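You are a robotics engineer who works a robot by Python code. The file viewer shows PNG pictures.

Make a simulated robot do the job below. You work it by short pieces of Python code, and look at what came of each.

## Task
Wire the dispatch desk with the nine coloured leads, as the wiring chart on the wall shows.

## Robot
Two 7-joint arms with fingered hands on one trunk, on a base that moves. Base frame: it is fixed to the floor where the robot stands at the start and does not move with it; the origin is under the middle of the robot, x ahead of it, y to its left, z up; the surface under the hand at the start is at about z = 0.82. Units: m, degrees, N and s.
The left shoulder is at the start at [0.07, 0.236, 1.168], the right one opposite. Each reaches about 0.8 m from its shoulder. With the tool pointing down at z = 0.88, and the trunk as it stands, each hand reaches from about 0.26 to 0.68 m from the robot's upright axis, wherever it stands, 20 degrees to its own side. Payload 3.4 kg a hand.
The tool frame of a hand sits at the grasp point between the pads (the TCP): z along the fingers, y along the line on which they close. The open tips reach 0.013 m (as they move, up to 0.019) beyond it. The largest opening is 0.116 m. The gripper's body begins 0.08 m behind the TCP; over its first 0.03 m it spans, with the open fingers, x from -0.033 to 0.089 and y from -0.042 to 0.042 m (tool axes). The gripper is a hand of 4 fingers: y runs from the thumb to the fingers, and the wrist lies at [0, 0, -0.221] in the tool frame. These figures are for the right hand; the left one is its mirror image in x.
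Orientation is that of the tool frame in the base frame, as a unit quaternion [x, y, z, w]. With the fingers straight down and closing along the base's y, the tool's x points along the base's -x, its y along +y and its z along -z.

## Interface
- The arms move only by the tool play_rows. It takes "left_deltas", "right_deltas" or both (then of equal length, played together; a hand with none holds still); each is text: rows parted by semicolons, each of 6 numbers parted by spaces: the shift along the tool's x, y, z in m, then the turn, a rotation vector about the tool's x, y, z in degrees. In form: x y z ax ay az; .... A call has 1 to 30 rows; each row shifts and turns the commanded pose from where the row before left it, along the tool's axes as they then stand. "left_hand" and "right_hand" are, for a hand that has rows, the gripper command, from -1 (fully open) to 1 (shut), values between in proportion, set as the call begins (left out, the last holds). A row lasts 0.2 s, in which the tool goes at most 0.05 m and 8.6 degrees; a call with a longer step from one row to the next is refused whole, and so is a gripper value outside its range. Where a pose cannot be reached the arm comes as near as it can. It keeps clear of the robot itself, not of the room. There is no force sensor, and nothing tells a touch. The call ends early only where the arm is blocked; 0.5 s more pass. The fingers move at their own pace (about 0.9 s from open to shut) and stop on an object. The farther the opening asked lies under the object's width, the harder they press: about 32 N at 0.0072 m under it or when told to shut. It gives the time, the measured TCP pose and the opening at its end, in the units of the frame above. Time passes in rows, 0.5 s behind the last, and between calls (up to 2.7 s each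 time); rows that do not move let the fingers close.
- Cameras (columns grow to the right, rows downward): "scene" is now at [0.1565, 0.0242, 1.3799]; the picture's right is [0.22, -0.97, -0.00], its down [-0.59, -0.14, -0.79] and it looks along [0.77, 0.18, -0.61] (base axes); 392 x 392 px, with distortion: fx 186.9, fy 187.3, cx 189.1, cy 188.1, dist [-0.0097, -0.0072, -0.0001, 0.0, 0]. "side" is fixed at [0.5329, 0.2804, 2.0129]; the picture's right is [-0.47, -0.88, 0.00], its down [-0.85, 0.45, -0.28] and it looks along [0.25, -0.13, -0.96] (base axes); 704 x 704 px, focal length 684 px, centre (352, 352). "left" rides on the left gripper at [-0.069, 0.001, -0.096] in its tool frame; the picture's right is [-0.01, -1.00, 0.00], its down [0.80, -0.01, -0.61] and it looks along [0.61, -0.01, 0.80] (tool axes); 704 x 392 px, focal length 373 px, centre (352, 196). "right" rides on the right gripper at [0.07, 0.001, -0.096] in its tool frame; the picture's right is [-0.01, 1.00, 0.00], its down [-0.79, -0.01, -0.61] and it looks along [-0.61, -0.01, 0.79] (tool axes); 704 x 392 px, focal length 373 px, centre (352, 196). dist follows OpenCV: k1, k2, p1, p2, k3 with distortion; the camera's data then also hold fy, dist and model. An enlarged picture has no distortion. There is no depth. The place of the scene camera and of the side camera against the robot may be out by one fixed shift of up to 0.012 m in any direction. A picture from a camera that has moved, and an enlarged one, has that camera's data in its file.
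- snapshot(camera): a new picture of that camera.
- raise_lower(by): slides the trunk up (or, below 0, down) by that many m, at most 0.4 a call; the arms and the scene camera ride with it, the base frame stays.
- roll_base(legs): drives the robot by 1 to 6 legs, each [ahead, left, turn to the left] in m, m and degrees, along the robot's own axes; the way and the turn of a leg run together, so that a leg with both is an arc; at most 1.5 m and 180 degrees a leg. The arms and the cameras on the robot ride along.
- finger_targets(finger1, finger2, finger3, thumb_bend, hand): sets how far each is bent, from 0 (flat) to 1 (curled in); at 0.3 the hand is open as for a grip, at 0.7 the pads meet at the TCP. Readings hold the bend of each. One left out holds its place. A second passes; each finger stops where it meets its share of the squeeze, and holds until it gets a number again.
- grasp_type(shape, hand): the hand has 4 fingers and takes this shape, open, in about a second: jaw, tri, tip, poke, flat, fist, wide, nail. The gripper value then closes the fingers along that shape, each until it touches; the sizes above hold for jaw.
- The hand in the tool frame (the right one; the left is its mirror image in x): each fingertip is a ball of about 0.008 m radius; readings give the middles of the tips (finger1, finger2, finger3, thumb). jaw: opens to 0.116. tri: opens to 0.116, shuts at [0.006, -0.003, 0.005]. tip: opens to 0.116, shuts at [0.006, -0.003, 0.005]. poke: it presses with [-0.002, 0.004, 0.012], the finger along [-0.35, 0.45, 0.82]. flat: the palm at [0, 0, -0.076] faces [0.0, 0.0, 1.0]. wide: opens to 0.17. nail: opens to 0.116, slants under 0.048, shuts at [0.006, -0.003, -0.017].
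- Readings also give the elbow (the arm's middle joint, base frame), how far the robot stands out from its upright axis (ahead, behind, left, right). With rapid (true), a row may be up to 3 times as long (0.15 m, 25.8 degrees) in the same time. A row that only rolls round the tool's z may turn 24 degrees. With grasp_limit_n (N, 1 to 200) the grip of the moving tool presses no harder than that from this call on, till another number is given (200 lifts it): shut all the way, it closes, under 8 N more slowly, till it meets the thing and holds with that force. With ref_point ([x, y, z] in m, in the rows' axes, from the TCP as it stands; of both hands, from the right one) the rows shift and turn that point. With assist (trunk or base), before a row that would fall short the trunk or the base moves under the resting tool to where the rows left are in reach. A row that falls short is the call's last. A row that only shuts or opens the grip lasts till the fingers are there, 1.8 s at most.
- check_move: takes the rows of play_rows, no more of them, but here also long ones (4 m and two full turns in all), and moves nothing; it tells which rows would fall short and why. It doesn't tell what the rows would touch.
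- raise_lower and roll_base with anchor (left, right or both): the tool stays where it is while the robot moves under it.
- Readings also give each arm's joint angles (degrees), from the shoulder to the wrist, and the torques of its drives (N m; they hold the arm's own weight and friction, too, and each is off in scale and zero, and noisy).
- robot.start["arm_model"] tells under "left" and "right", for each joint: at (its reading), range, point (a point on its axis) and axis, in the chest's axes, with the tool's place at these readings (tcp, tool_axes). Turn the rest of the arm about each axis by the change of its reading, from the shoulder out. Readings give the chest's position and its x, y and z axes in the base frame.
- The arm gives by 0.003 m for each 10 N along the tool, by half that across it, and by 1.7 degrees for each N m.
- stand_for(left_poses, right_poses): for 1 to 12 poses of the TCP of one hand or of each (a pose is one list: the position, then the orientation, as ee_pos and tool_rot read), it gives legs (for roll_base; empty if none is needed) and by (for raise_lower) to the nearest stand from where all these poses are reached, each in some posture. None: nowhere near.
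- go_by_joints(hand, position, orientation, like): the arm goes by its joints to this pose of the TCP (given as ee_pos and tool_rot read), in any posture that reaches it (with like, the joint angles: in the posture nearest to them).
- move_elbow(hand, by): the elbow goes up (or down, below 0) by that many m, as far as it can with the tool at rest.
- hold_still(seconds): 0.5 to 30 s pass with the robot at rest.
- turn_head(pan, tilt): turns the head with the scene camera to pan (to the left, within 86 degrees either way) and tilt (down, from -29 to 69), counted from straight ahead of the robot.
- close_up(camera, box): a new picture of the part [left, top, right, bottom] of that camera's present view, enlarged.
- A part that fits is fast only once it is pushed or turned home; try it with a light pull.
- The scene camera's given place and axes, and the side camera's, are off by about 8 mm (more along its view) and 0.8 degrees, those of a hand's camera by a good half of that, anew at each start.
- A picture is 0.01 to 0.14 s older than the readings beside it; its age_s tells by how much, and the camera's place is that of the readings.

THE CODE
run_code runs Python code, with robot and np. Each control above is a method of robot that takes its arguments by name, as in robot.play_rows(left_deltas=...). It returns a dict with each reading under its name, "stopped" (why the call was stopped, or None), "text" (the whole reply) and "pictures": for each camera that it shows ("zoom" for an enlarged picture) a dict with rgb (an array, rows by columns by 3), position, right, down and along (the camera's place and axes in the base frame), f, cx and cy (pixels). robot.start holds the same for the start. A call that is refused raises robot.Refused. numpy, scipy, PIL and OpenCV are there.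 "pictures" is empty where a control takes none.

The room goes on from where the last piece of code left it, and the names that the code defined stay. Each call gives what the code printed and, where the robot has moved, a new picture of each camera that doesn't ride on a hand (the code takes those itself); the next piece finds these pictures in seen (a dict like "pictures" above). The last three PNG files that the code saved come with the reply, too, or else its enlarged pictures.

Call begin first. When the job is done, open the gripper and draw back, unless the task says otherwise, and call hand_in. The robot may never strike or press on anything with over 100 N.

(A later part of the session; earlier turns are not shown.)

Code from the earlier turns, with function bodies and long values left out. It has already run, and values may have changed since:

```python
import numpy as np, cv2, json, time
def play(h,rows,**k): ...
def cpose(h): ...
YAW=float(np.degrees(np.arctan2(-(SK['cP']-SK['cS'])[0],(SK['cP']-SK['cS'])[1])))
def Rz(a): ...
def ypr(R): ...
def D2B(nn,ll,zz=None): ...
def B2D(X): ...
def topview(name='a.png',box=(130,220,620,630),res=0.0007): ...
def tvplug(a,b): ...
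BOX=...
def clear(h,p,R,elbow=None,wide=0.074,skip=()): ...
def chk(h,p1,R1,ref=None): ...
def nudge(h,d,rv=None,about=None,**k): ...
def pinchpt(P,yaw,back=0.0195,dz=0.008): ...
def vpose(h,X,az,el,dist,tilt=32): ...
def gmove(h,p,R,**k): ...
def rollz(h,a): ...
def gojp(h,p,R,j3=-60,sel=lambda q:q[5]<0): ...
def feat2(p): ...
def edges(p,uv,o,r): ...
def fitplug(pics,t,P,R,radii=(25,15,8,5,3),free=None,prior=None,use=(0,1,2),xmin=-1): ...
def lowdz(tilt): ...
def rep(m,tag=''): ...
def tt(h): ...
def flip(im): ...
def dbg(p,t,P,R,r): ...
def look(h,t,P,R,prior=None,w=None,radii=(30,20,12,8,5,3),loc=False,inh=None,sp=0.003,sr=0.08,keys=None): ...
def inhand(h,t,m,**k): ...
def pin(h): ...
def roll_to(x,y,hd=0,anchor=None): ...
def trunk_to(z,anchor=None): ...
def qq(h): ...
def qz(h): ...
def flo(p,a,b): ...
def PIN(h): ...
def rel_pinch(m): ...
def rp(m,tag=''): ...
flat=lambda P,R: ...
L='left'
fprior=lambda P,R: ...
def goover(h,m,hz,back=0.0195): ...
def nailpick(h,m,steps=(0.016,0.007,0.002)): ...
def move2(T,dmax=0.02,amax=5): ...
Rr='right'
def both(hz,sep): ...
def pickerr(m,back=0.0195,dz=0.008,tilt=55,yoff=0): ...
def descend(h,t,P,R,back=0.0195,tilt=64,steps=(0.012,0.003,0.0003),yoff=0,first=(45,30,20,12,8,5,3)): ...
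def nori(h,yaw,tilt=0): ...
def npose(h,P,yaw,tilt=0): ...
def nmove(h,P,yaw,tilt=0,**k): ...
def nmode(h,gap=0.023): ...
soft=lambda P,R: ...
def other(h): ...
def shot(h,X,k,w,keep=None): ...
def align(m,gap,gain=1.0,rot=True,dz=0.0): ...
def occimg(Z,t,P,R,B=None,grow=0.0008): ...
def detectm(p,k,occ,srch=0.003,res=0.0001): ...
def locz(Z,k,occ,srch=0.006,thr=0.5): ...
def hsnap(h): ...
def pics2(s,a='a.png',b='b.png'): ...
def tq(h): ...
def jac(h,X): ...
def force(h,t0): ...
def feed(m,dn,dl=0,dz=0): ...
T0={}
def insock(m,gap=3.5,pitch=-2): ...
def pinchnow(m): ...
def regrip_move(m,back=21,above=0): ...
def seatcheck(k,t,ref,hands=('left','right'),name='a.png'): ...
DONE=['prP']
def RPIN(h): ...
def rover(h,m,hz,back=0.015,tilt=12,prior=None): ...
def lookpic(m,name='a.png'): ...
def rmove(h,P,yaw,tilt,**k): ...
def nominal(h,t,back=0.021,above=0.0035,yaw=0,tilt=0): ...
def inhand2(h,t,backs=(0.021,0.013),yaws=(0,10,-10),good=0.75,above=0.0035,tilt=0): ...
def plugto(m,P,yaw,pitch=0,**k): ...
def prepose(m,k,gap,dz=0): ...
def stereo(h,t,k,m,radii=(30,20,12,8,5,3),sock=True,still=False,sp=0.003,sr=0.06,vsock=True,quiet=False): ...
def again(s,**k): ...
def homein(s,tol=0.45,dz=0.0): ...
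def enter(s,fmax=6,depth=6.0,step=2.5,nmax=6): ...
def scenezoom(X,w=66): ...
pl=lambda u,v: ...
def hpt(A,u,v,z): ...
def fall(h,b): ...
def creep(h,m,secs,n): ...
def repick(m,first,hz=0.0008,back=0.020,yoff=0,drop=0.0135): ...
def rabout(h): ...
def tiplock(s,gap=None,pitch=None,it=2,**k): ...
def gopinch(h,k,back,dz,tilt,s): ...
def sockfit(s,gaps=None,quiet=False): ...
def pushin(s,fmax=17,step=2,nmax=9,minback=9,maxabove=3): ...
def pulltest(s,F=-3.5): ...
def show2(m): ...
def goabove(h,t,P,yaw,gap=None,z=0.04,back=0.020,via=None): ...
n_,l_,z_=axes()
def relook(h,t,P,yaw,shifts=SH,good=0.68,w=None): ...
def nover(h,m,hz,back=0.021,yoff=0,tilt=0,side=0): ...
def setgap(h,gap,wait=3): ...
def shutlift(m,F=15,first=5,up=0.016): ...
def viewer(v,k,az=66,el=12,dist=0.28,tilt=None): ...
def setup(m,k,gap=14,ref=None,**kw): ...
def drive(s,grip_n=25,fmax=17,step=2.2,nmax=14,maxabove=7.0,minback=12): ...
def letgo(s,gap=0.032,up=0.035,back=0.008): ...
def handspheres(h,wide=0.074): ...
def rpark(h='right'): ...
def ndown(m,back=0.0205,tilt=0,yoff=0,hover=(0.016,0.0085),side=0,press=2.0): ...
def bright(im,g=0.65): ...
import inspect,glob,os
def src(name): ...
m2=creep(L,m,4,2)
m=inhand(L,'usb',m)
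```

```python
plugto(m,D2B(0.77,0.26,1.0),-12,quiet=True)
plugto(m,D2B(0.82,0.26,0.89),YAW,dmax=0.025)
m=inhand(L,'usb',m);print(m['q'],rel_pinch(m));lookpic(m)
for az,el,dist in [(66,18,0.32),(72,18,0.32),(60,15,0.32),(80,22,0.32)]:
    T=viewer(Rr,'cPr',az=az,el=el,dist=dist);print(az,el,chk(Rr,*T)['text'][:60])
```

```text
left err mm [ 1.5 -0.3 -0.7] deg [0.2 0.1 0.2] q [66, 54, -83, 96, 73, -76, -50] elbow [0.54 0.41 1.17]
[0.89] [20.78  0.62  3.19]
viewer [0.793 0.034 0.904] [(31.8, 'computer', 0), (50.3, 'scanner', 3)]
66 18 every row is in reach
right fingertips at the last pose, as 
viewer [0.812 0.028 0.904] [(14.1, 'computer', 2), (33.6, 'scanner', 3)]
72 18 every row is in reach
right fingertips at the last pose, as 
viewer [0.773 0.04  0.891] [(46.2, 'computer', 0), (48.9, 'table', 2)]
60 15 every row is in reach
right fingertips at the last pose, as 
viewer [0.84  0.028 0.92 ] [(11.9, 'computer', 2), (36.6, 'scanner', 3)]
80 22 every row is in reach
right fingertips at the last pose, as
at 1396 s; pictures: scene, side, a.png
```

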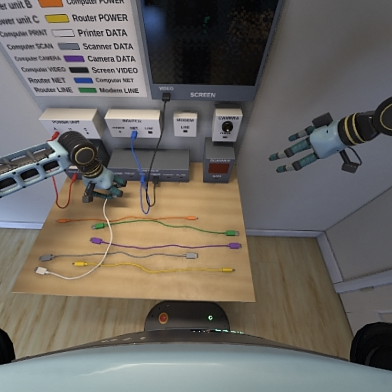

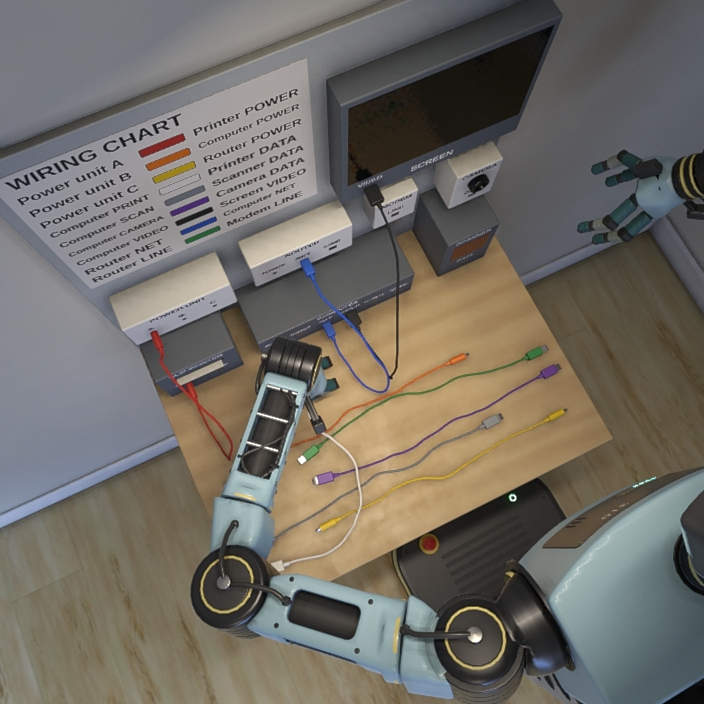

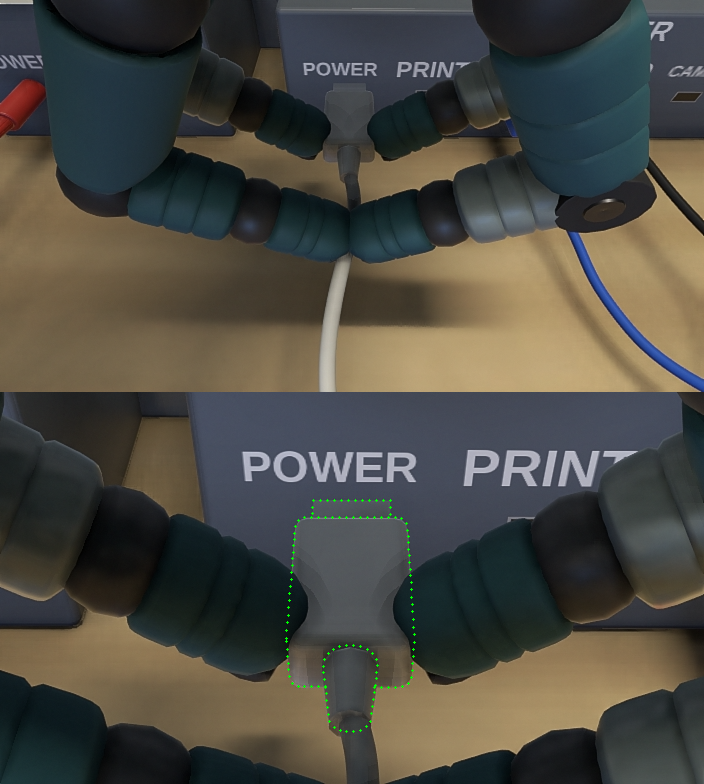

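```python
play(L,[[0]*6]*2,grasp_limit_n=22)
m=inhand(L,'usb',m);print(m['q'],rel_pinch(m))
s=setup(m,'cPr',gap=14,ref='cC',az=66,el=17,dist=0.31)
pics2(s)
```

```text
[0.87] [20.67  0.5   2.93]
viewer [0.796 0.042 0.897] [(25.5, 'computer', 0), (53.7, 'scanner', 3)]
left [ 1.6  0.8 -0.9] [ 0.1 -0.1  0. ] [64, 40, -84, 82, 69, -73, -50]
right [-0.4  1.1 -1.4] [-0.1  0.1  0.1] [55, 25, -74, 93, 61, -59, -94]
q [0.8, 0.42] sock 0.76 0.75 True tip [-14.3  -0.8  -0.4] ypr [-0.4 -1.8 -0.5] pinch [22.   0.6  4.5]
at 1410 s; pictures: scene, side, a.png, b.png
```

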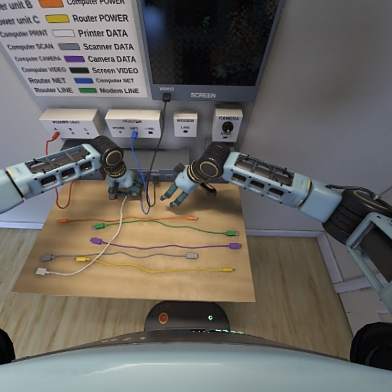

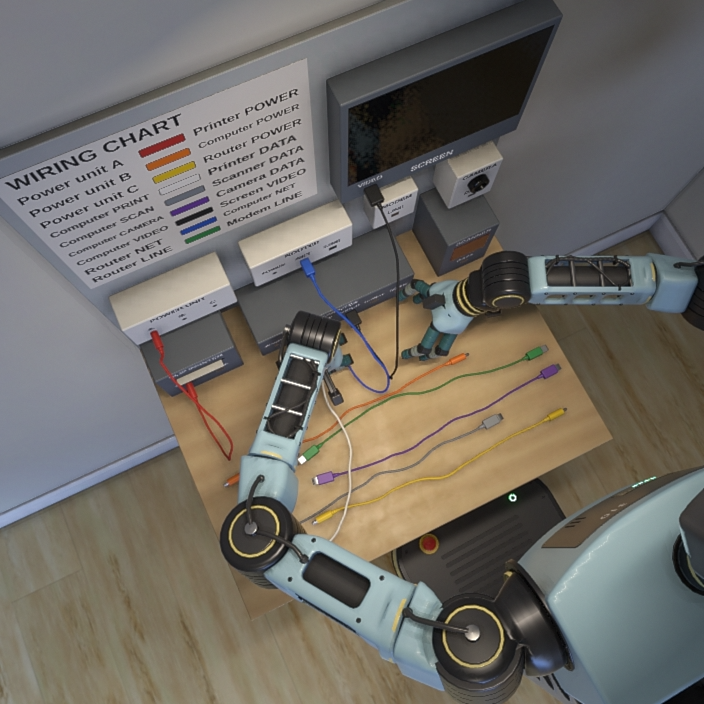

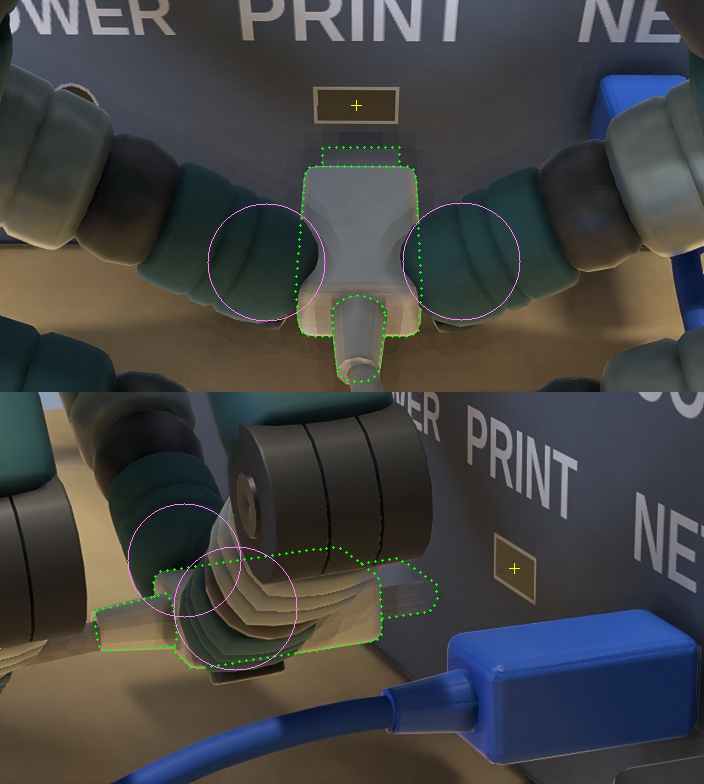

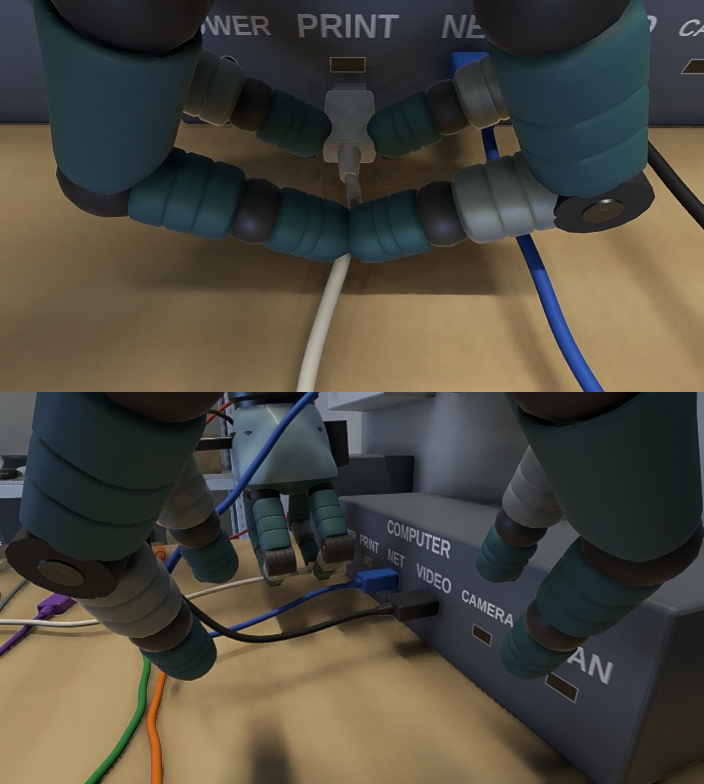

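```python
T=viewer(Rr,'cPr',az=69,el=13,dist=0.31);gmove(Rr,*T,dmax=0.01,quiet=True)
s=stereo(L,'usb','cPr',{k:s[k] for k in ('Pt','Rt','t','h')},radii=(45,30,20,12,8,5,3))
if min(s['q'])>0.4: s=homein(s)
pics2(s,b=None)
```

```text
viewer [0.804 0.035 0.881] [(13.4, 'computer', 0), (37.8, 'table', 2)]
q [0.55, 0.39] sock 0.76 False True tip [-13.6  -0.8  -0.7] ypr [-0.2 -2.3  0.1] pinch [22.6  0.4  5.2]
at 1418 s; pictures: scene, side, a.png
```

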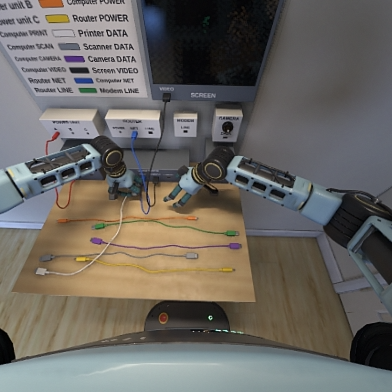

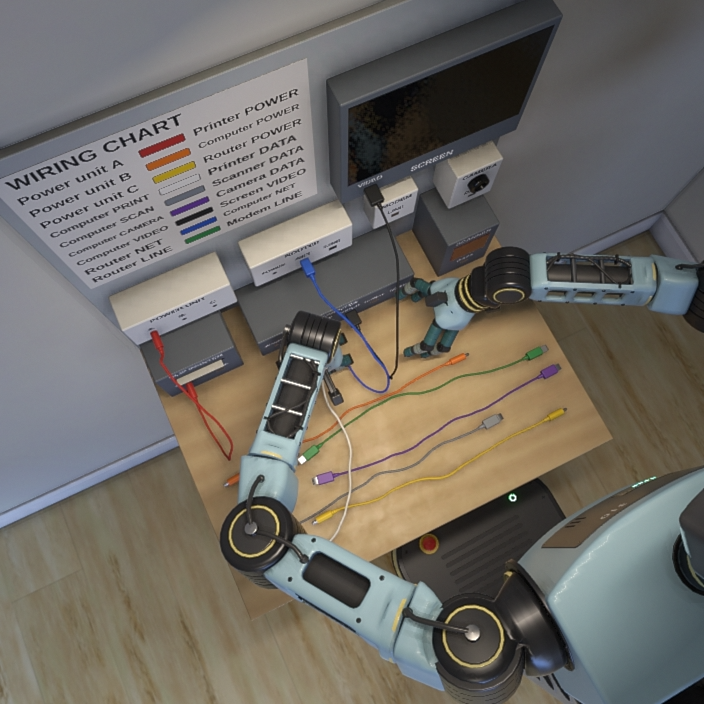

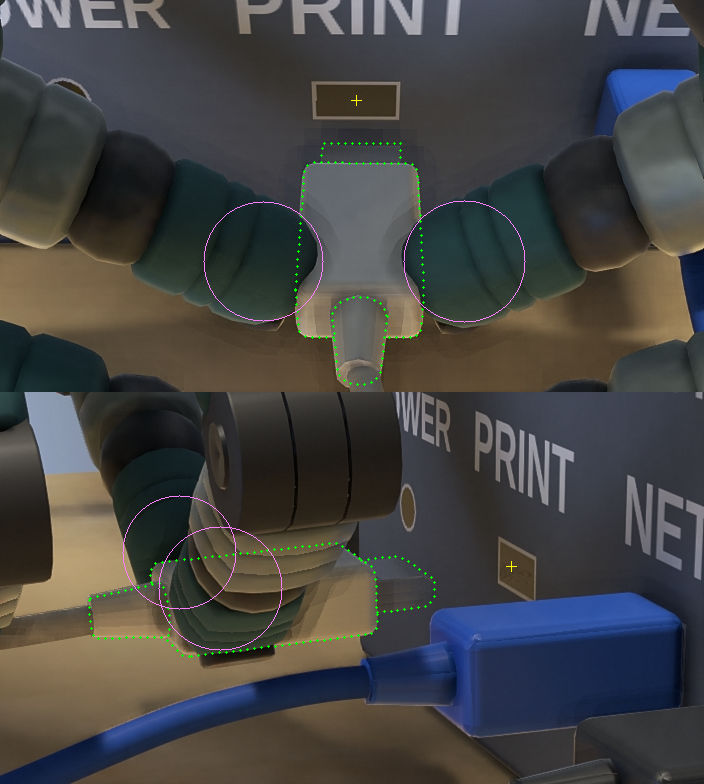

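```python
T=viewer(Rr,'cPr',az=66,el=15,dist=0.31);gmove(Rr,*T,dmax=0.01,quiet=True)
s=stereo(L,'usb','cPr',{k:m[k] for k in ('Pt','Rt','t','h')},radii=(45,30,20,12,8,5,3))
def homein(s,tol=0.45,dz=0.0,qmin=0.33):
    if s['tip'][0]<-12: align(s,8,dz=dz);s=again(s)
    for i in range(5):
        if min(s['q'])<qmin or len(s['q'])<2 or not s['Z']['ok']: globals()['s']=s;raise RuntimeError('poor view')
        if s['tip'][0]>-4.2 and abs(s['tip'][1])<tol and abs(s['tip'][2]-dz)<tol and np.abs(s['ang'][:2]).max()<2: break
        align(s,3,gain=0.85,rot=np.abs(s['ang'][:2 if s['t']=='bar' else 3]).max()>1.2,dz=dz);s=again(s);globals()['s']=s
    return s
try:
    if s['Zv']['ok']: s=homein(s)
finally: pics2(s,b=None)
```

```text
viewer [0.795 0.04  0.889] [(23.3, 'computer', 0), (46.3, 'table', 2)]
q [0.76, 0.59] sock 0.76 0.66 True tip [-14.3  -0.8  -0.4] ypr [-0.2 -1.6 -0. ] pinch [21.9  0.5  4.5]
q [0.83, 0.61] sock 0.84 0.6 True tip [-7.9 -0.   1. ] ypr [ 0.  -0.3 -0. ] pinch [21.2  0.5  3.8]
q [0.73, 0.58] sock 0.68 0.51 True tip [-3.   0.1  0.4] ypr [ 0.1 -0.7 -0.1] pinch [22.2  0.4  4.7]
at 1433 s; pictures: scene, side, a.png
```

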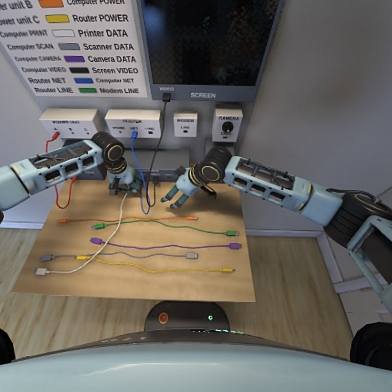

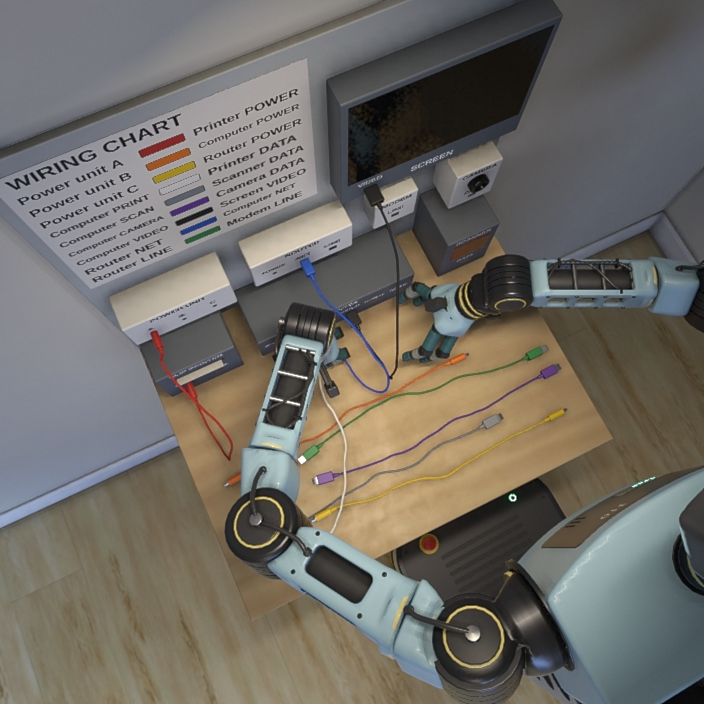

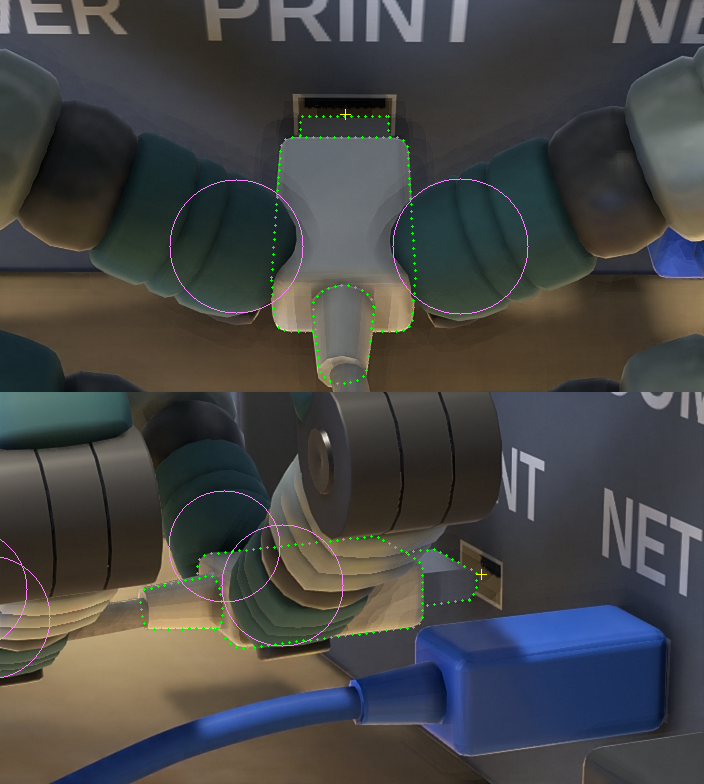

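```python
s=drive(s,grip_n=None,fmax=15)
pics2(s,b=None)
```

```text
fed 2.2 moved [ 3.6 -0.4 -0.5] F [ 0.9 -0.2 -1.1]
q [0.59, 0.42] sock False False True tip [0.2 0.5 0.1] ypr [ 0.1 -0.1  1.1] pinch [23.1  0.4  5.8]
  fed 2.2 moved [ 1.2 -1.2  1.2] F [ 3.  -0.3 -0.6]
q [0.78, 0.47] depth 1.5 ypr [0.4 0.9 0.2] pinch [21.2  0.5  4. ] adc [ 0.5  1.1 -0.7]
  fed 2.2 moved [ 0.7  0.6 -1.4] F [ 4.4 -1.   0.3]
q [0.79, 0.53] depth 2.2 ypr [0.8 1.6 0.2] pinch [20.9  0.5  3.7] adc [ 0.3  3.  -1.2]
  fed 2.2 moved [2.1 0.5 1. ] F [ 5.7 -0.   0.7]
q [0.79, 0.63] depth 3.3 ypr [0.2 2.3 0.3] pinch [20.6  0.4  3.5] adc [ 0.8  2.5 -1. ]
  fed 2.2 moved [0.2 0.3 0.5] F [ 9.2 -0.7 -0.5]
q [0.79, 0.58] depth 4.3 ypr [0.8 3.1 0.5] pinch [20.5  0.5  3.6] adc [ 0.6  0.7 -1.1]
  fed 2.2 moved [ 1.2 -0.8 -0.4] F [11.1 -0.8 -0. ]
q [0.79, 0.59] depth 5.2 ypr [1.  2.6 0.3] pinch [20.4  0.5  3.6] adc [ 0.3  0.5 -1.3]
  fed 2.2 moved [ 4.6  1.  -0.2] F [ 9.  -1.5 -0.1]
q [0.8, 0.64] depth 9.1 ypr [1.2 2.5 0.3] pinch [20.7  0.6  3.8] adc [ 0.7  2.4 -1.3]
  fed 2.2 moved [-0.8 -1.2  0.1] F [14.2 -0.5  1.2]
q [0.78, 0.67] depth 9.2 ypr [0.2 2.  0.4] pinch [20.2  0.5  3.7] adc [ 0.8  1.5 -0.3]
  fed 2.2 moved [ 0.3  0.  -0.5] F [18.2 -0.5 -0.5]
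q [0.78, 0.64] depth 8.9 ypr [-0.1  1.4  0.3] pinch [19.8  0.5  3.4] adc [0.4 0.8 0.4]
at 1443 s; pictures: scene, side, a.png
```

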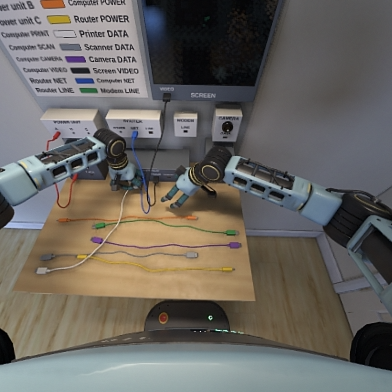

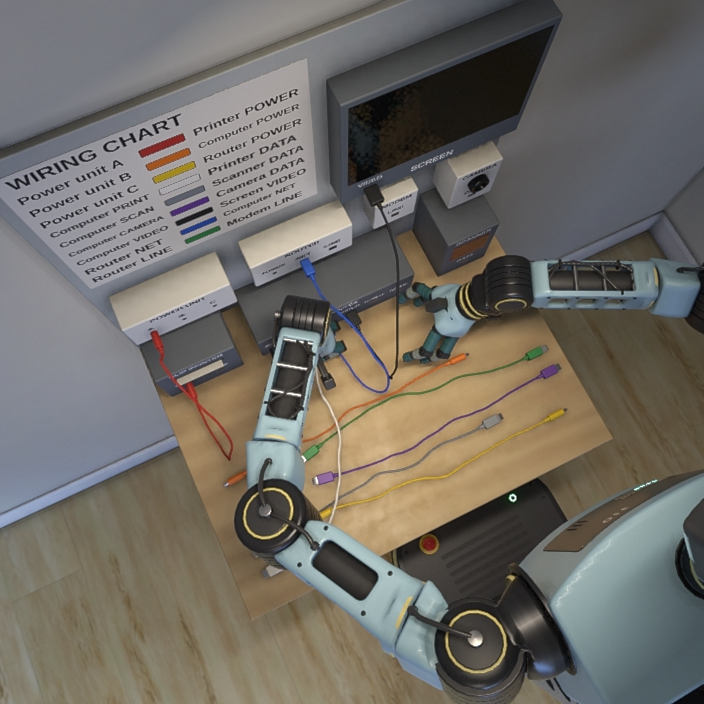

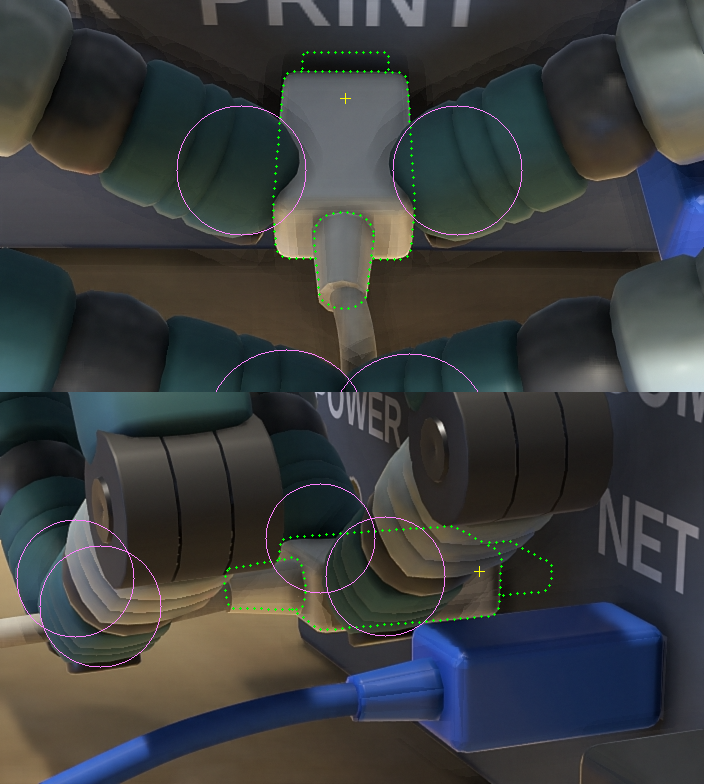

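```python
s=pulltest(s)
if s['tip'][0]>8.2:
    s=letgo(s,gap=0.028,up=0.035,back=0.008)
else: pics2(s,b=None)
```

```text
fed -3.5 moved [-0.3 -0.1  0.2] F [11.  -1.2  3. ]
  fed -3.5 moved [-0.1  0.4  0.2] F [ 3.7 -1.5  0.8]
  fed -2 moved [-0.4 -0.  -0.2] F [-1.3 -2.  -1.1]
  fed -2 moved [-1.4  1.   0.4] F [-6.6 -1.4 -0.6]
q [0.78, 0.6] depth 8.0 ypr [ 0.6  0.6 -0. ] pinch [21.5  0.6  3.7] adc [-0.9  1.6 -0.3]
  fed 1.5 moved [ 0.  -0.1 -0. ] F [-3.9 -1.8 -0.2]
at 1446 s; pictures: scene, side, a.png
```

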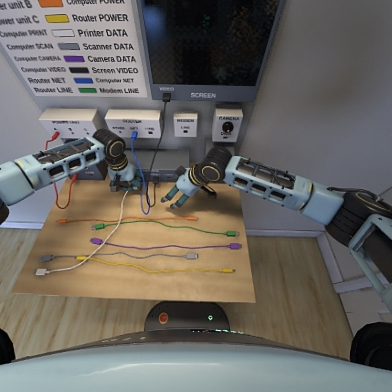

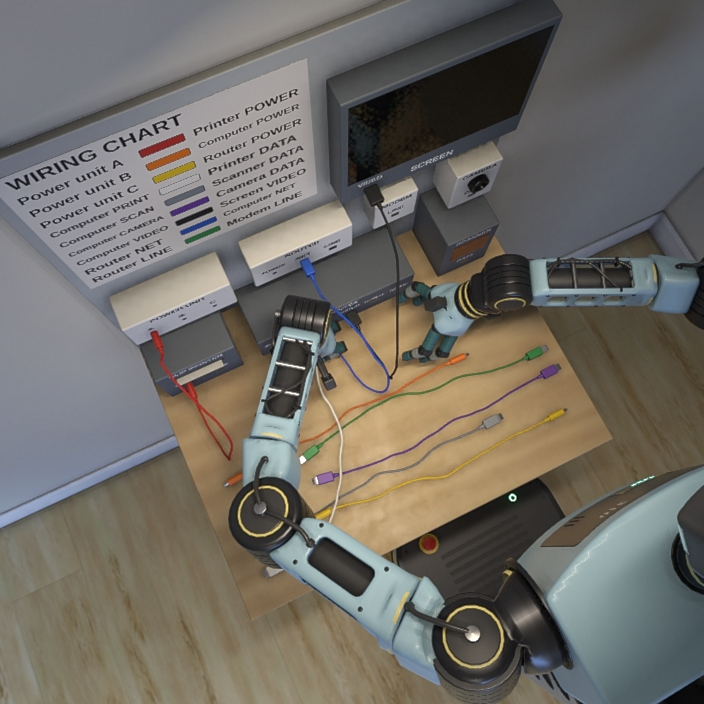

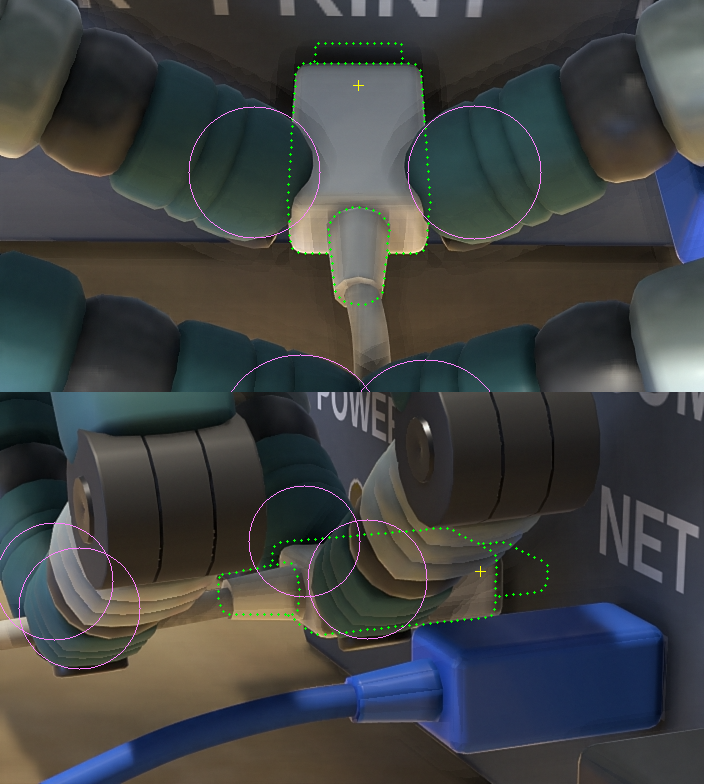

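```python
for i in range(6):
    feed(s,2.5)
    if force(L,T0[L])[0]>9: break
s=sockfit(s)
for i in range(6):
    feed(s,-2)
    if force(L,T0[L])[0]<3.5: break
s=letgo(s,gap=0.028,up=0.035,back=0.008)
```

```text
fed 2.5 moved [0.4 0.3 0.1] F [ 2.6  0.3 -0.6]
  fed 2.5 moved [ 1.  -0.9  0.2] F [ 8.2 -0.6 -0.9]
  fed 2.5 moved [0.3 0.2 0.1] F [11.7  0.1 -0.5]
q [0.78, 0.66] depth 9.0 ypr [0.1 1.6 0.4] pinch [20.6  0.5  3.9] adc [ 0.4  1.5 -0.3]
  fed -2 moved [-0.2 -0.1  0.1] F [ 8.9 -0.9  0.4]
  fed -2 moved [-0.2 -0.1 -0.1] F [ 5.5 -1.2  0.2]
  fed -2 moved [-0.4  0.2  0.4] F [-1.1  0.2  1.8]
q [0.85, 0.69] depth 7.9 ypr [-0.1  2.7 -0.3] pinch [30.6 -0.2 37.2] adc [-1.1  1.2 -1. ]
at 1454 s; pictures: scene, side, a.png
```

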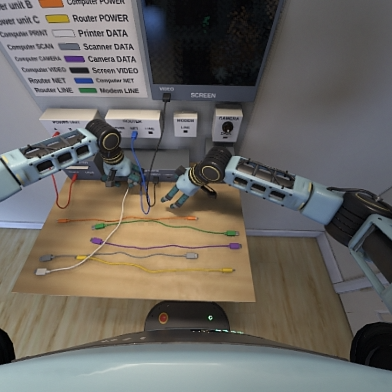

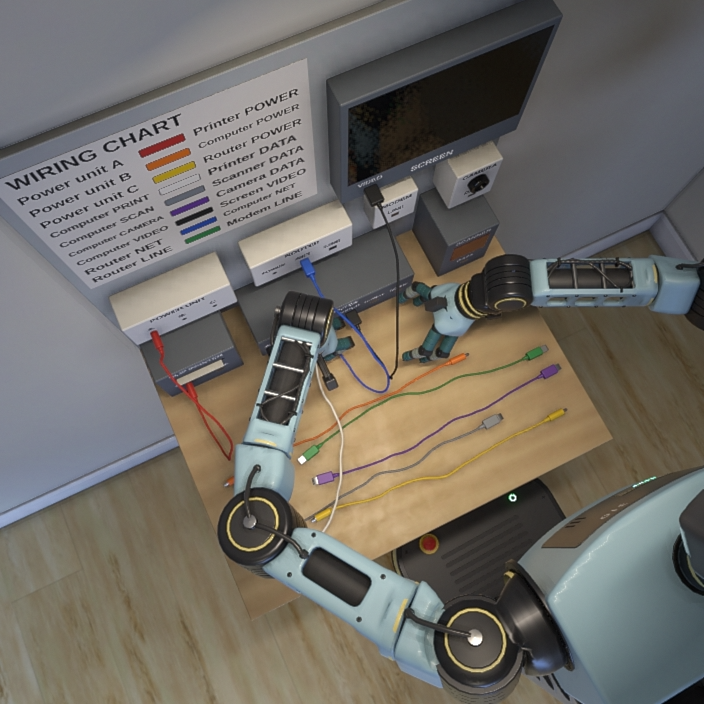

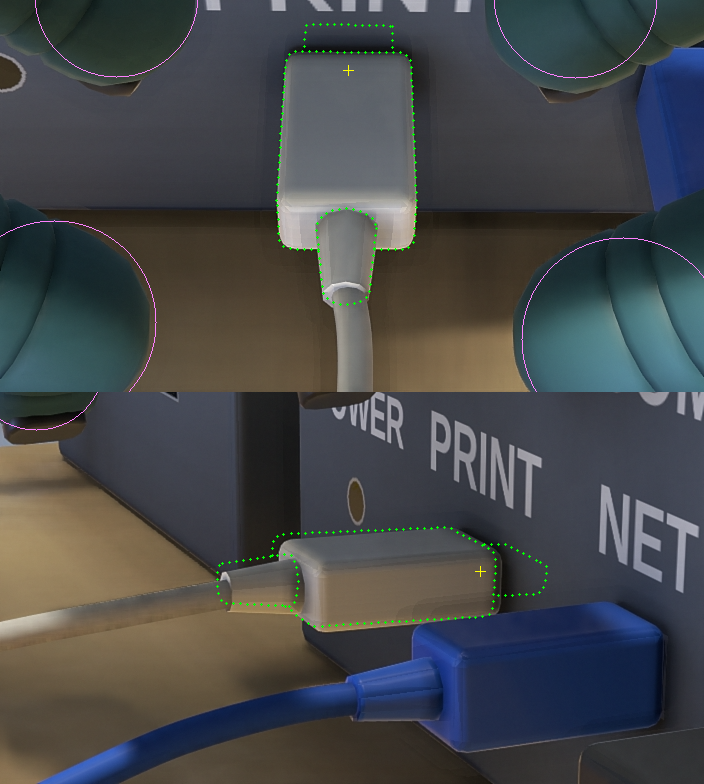

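```python
DONE.append('cPr');print(DONE)
nmove(L,D2B(0.80,0.27,0.96),YAW,quiet=True)
p,R=cpose(Rr);gmove(Rr,p-0.08*l_+[0,0,0.06],R,quiet=True);gmove(Rr,*rpark(),quiet=True)
nmove(L,D2B(0.76,0.33,1.06),YAW+20)
roll_to(0.16,0.12)
topview('a.png')
```

```text
['prP', 'pA', 'cN', 'rN', 'cV', 'scr', 'cPr']
left err mm [ 0.8  1.  -1. ] deg [0.1 0.2 0.1] q [77, 69, -71, 107, 88, -98, -35] elbow [0.5  0.45 1.22]
base (0.1534, 0.1216, -0.6) None
at 1461 s; pictures: scene, side, a.png
```

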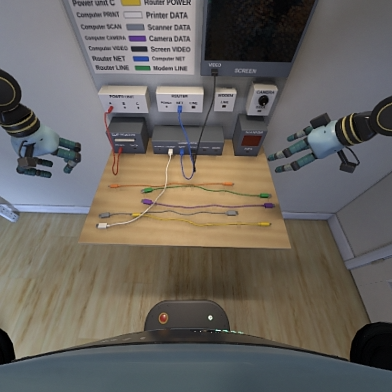

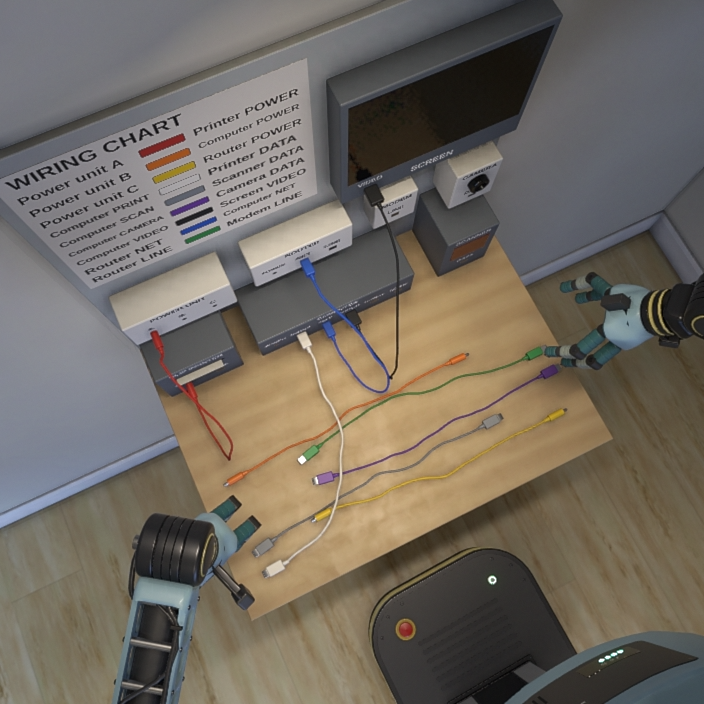

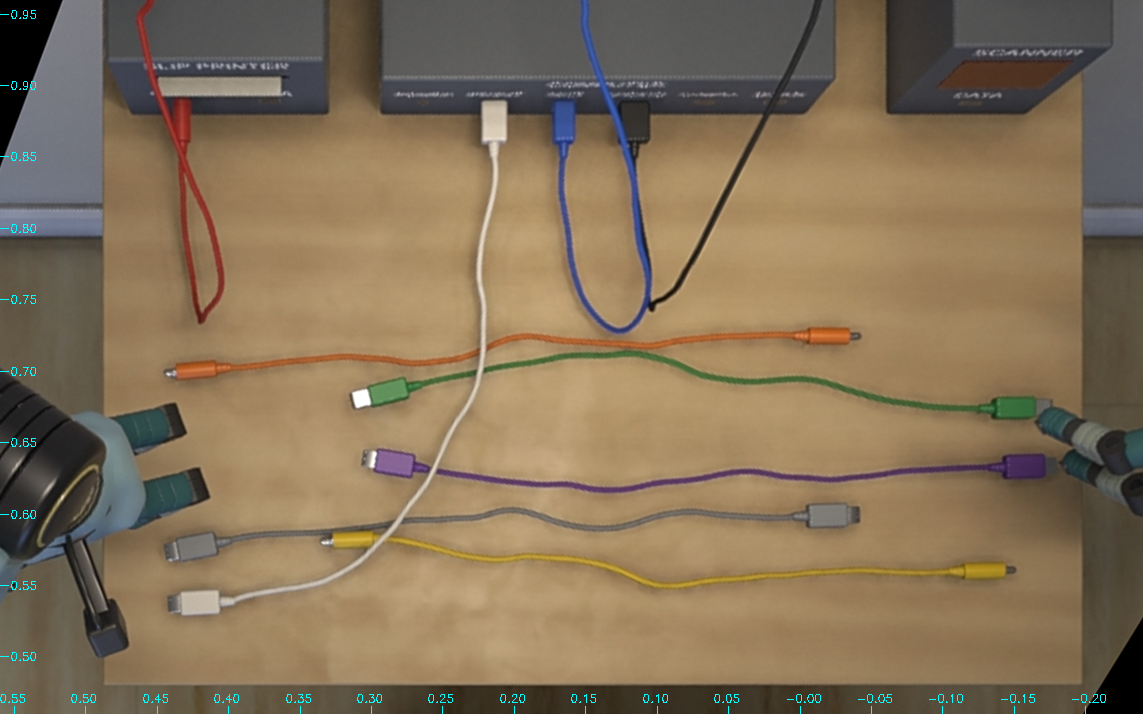

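```python
P,yw=tvplug((180,603),(219,602));print(B2D(P),yw)
G=P-0.02*Rz(yw)[:,0];G[2]=0.88
print(chk(L,*npose(L,G,yw))['text'][:300])
m=goabove(L,'usb',P,yw,0.024,via=0.98)
lookpic(m)
```

```text
[0.5374 0.4337 0.8239] 88.91142620389968
every row is in reach
left fingertips at the last pose, as now bent (base frame): [[0.575, 0.353, 0.88], [0.576, 0.391, 0.881], [0.532, 0.392, 0.881], [0.531, 0.354, 0.88]]
tips [[-18.6, 19.6, -18.0], [18.8, 20.2, -18.1], [19.5, -19.0, -17.6], [-18.9, -20.4, -17.4]]
left err mm [-0.8 -0.   0.1] deg [-0.2 -0.3  0.2] q [56, 62, -82, 112, 66, -75, 51] elbow [0.36 0.58 1.16]
q [0.89] nl [0.5383 0.433 ] yaw 89.9 pinch [21.1  0.3 38.3]
at 1468 s; pictures: scene, side, a.png
```

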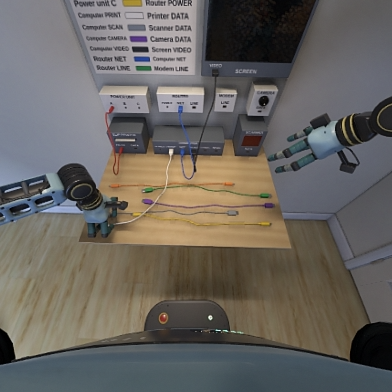

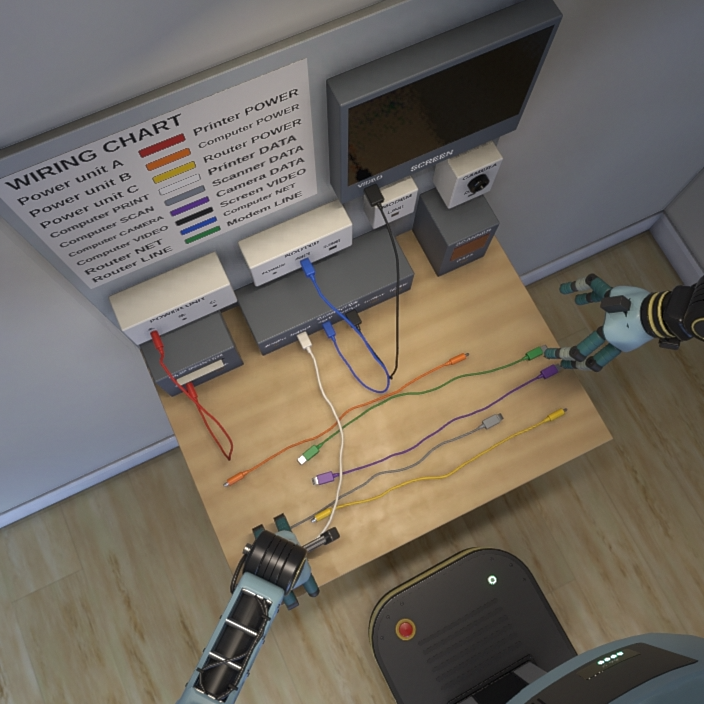

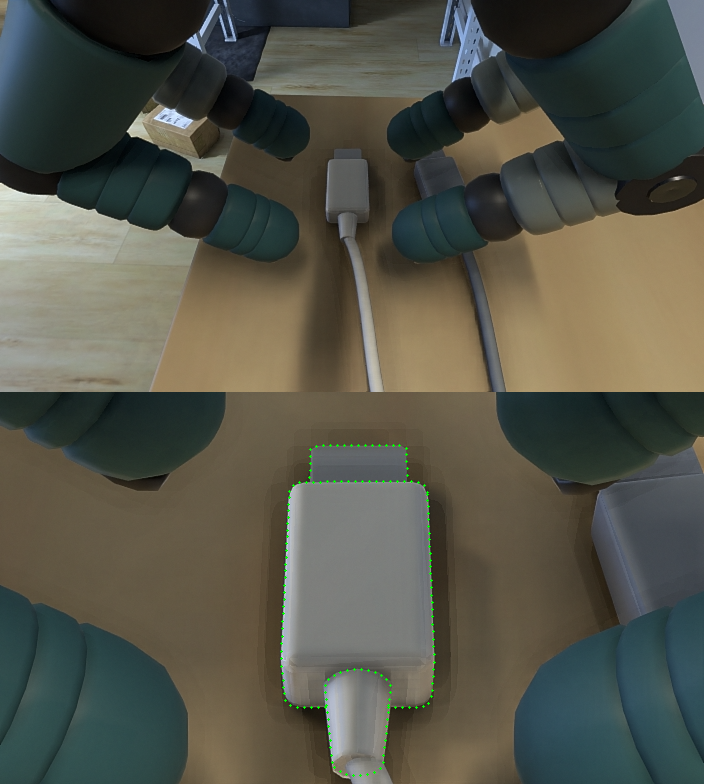

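```python
m=nover(L,m,0.016,back=0.018)
t0=tq(L)
m=nover(L,m,0.0085,back=0.018,side=0.002);print(force(L,t0))
nudge(L,m['R'][:,1]*0.013-m['R'][:,0]*0.002,dmax=0.003);print(force(L,t0))
nudge(L,-m['R'][:,1]*0.003,dmax=0.003)
m=relook(L,'usb',m['P']+m['R'][:,1]*0.011,ypr(m['R'])[0]);lookpic(m)
```

```text
q [0.92] nl [0.5373 0.4324] yaw 89.9 pinch [17.4  0.8 15.1]
q [0.92] nl [0.5366 0.4337] yaw 90.0 pinch [18.8 -3.6  7.8]
[-0.3 -0.6  1. ]
[-0.2  0.2 -0.1]
q [0.86] nl [0.5229 0.4282] yaw 101.0 pinch [17.  -2.   7.7]
at 1472 s; pictures: scene, side, a.png
```

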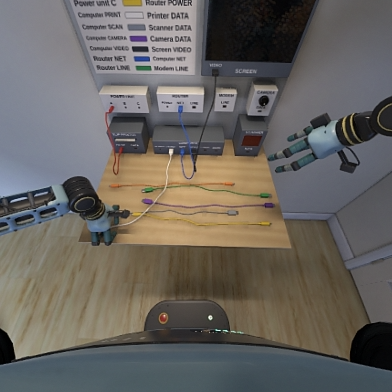

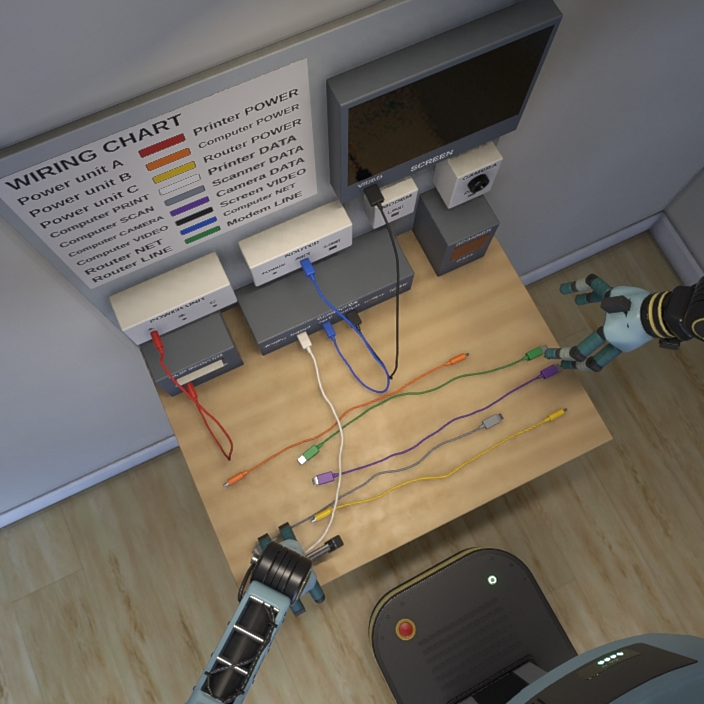

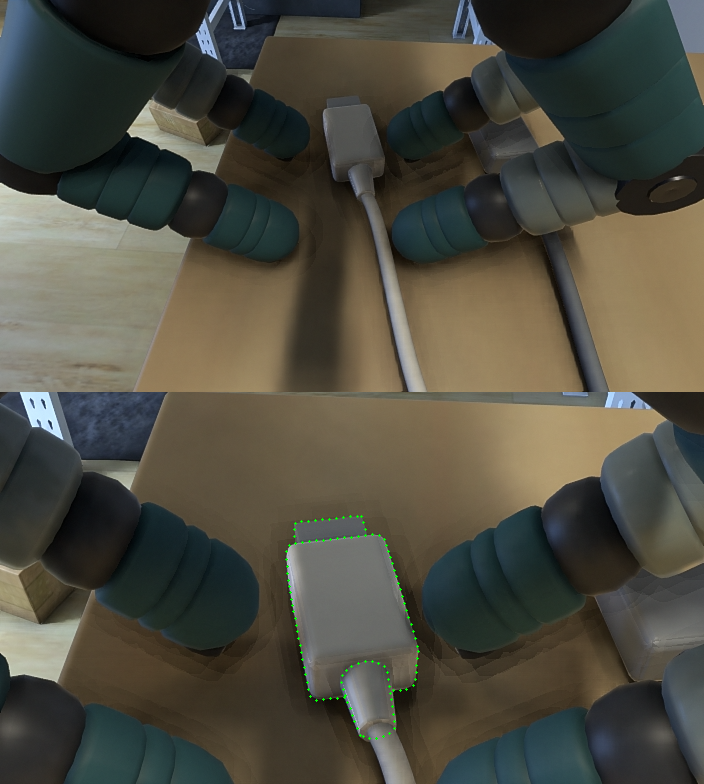

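```python
print(BOX.get('paper'),BOX.keys())
m=ndown(m,back=0.0215,hover=(0.0085,),tilt=0.7)
m=shutlift(m,F=16)
lookpic(m)
```

```text
(0.869, 0.9, 0.358, 0.441, 0.895, 0.903) dict_keys(['table', 'printer', 'paper', 'computer', 'scanner', 'power', 'router', 'modem', 'camera', 'lens', 'screen', 'wall'])
q [0.87] nl [0.523  0.4278] yaw 101.3 pinch [21.   0.6  7.7]
q [0.88] nl [0.524  0.4279] yaw 101.2 pinch [21.2  0.3  5.2]
   Fz -1.1
   Fz -3.1
q [0.88] nl [0.5239 0.4278] yaw 101.2 pinch [21.3  0.1  4.8]
[[-19.4, 10.1, -16.4], [19.5, 16.2, -15.8], [19.6, -15.8, -17.0], [-18.7, -5.9, -16.9]]
[[-19.1, 8.5, -17.4], [18.9, 14.0, -17.7], [19.5, -13.0, -18.9], [-18.6, -3.7, -18.7]]
in hand q [0.9] pinch [21.29  0.4   3.19] yaw/pitch/roll in hand [1.29 3.59 0.53]
at 1479 s; pictures: scene, side, a.png
```

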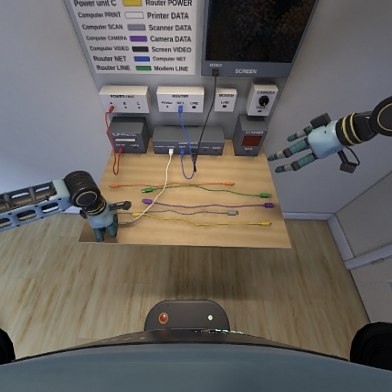

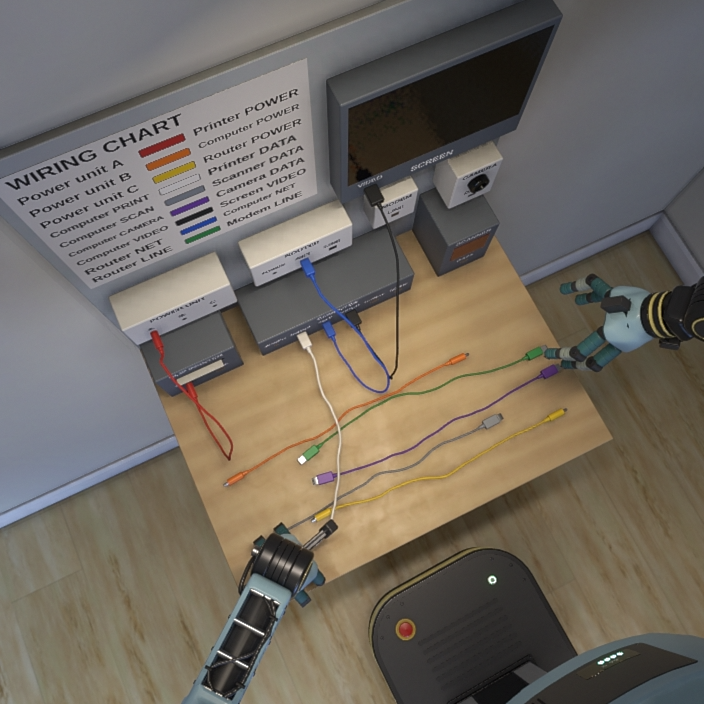

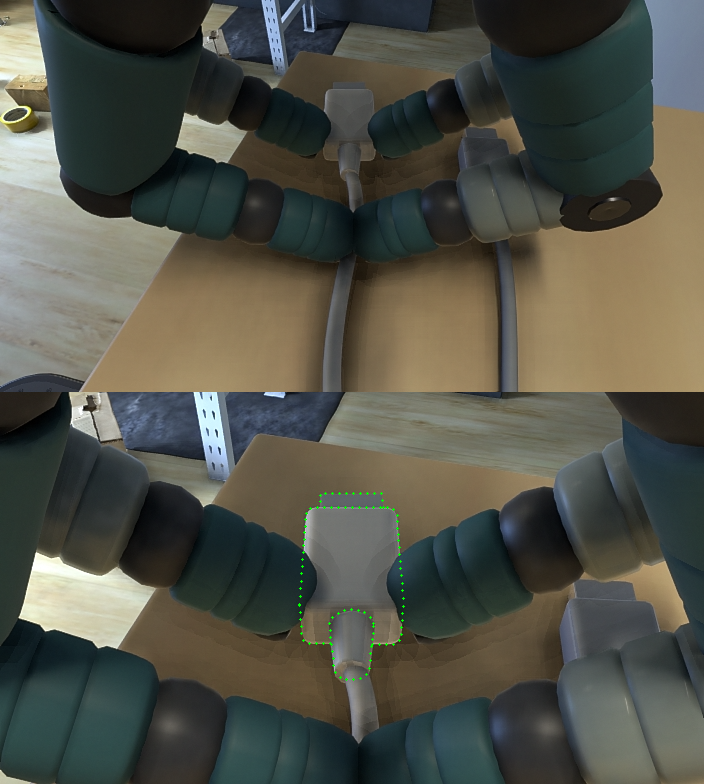

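```python
plugto(m,D2B(0.545,0.415,0.89),92,quiet=True)
plugto(m,D2B(0.58,0.37,0.94),55)
print(clear(Rr,cpose(Rr)[0]+[0.147,-0.02,0],cpose(Rr)[1]))
roll_to(0.30,0.10)
plugto(m,D2B(0.78,0.345,0.92),10,quiet=True)
plugto(m,D2B(0.83,0.355,0.87),YAW,dmax=0.025)
play(L,[[0]*6]*2,grasp_limit_n=22)
m=inhand(L,'usb',m);print(m['q'],rel_pinch(m));lookpic(m)
print(clear(L,*prepose(m,'prD',-9),wide=0.045))
```

```text
left err mm [-1.3  0.6 -0.4] deg [-0.2 -0.1 -0.2] q [68, 54, -82, 117, 70, -88, 27] elbow [0.4  0.56 1.17]
[(72.6, 'camera', 1), (76.7, 'lens', 0), (89.1, 'screen', 1)]
base (0.3034, 0.0966, -0.8) None
left err mm [ 1.1 -0.5 -0.9] deg [-0.2  0.2 -0.1] q [67, 48, -88, 92, 71, -73, -47] elbow [0.57 0.52 1.16]
[0.86] [21.25  0.2   2.95]
[(1.7, 'table', 0), (9.2, 'printer', 2), (14.8, 'paper', 3)]
at 1495 s; pictures: scene, side, a.png
```

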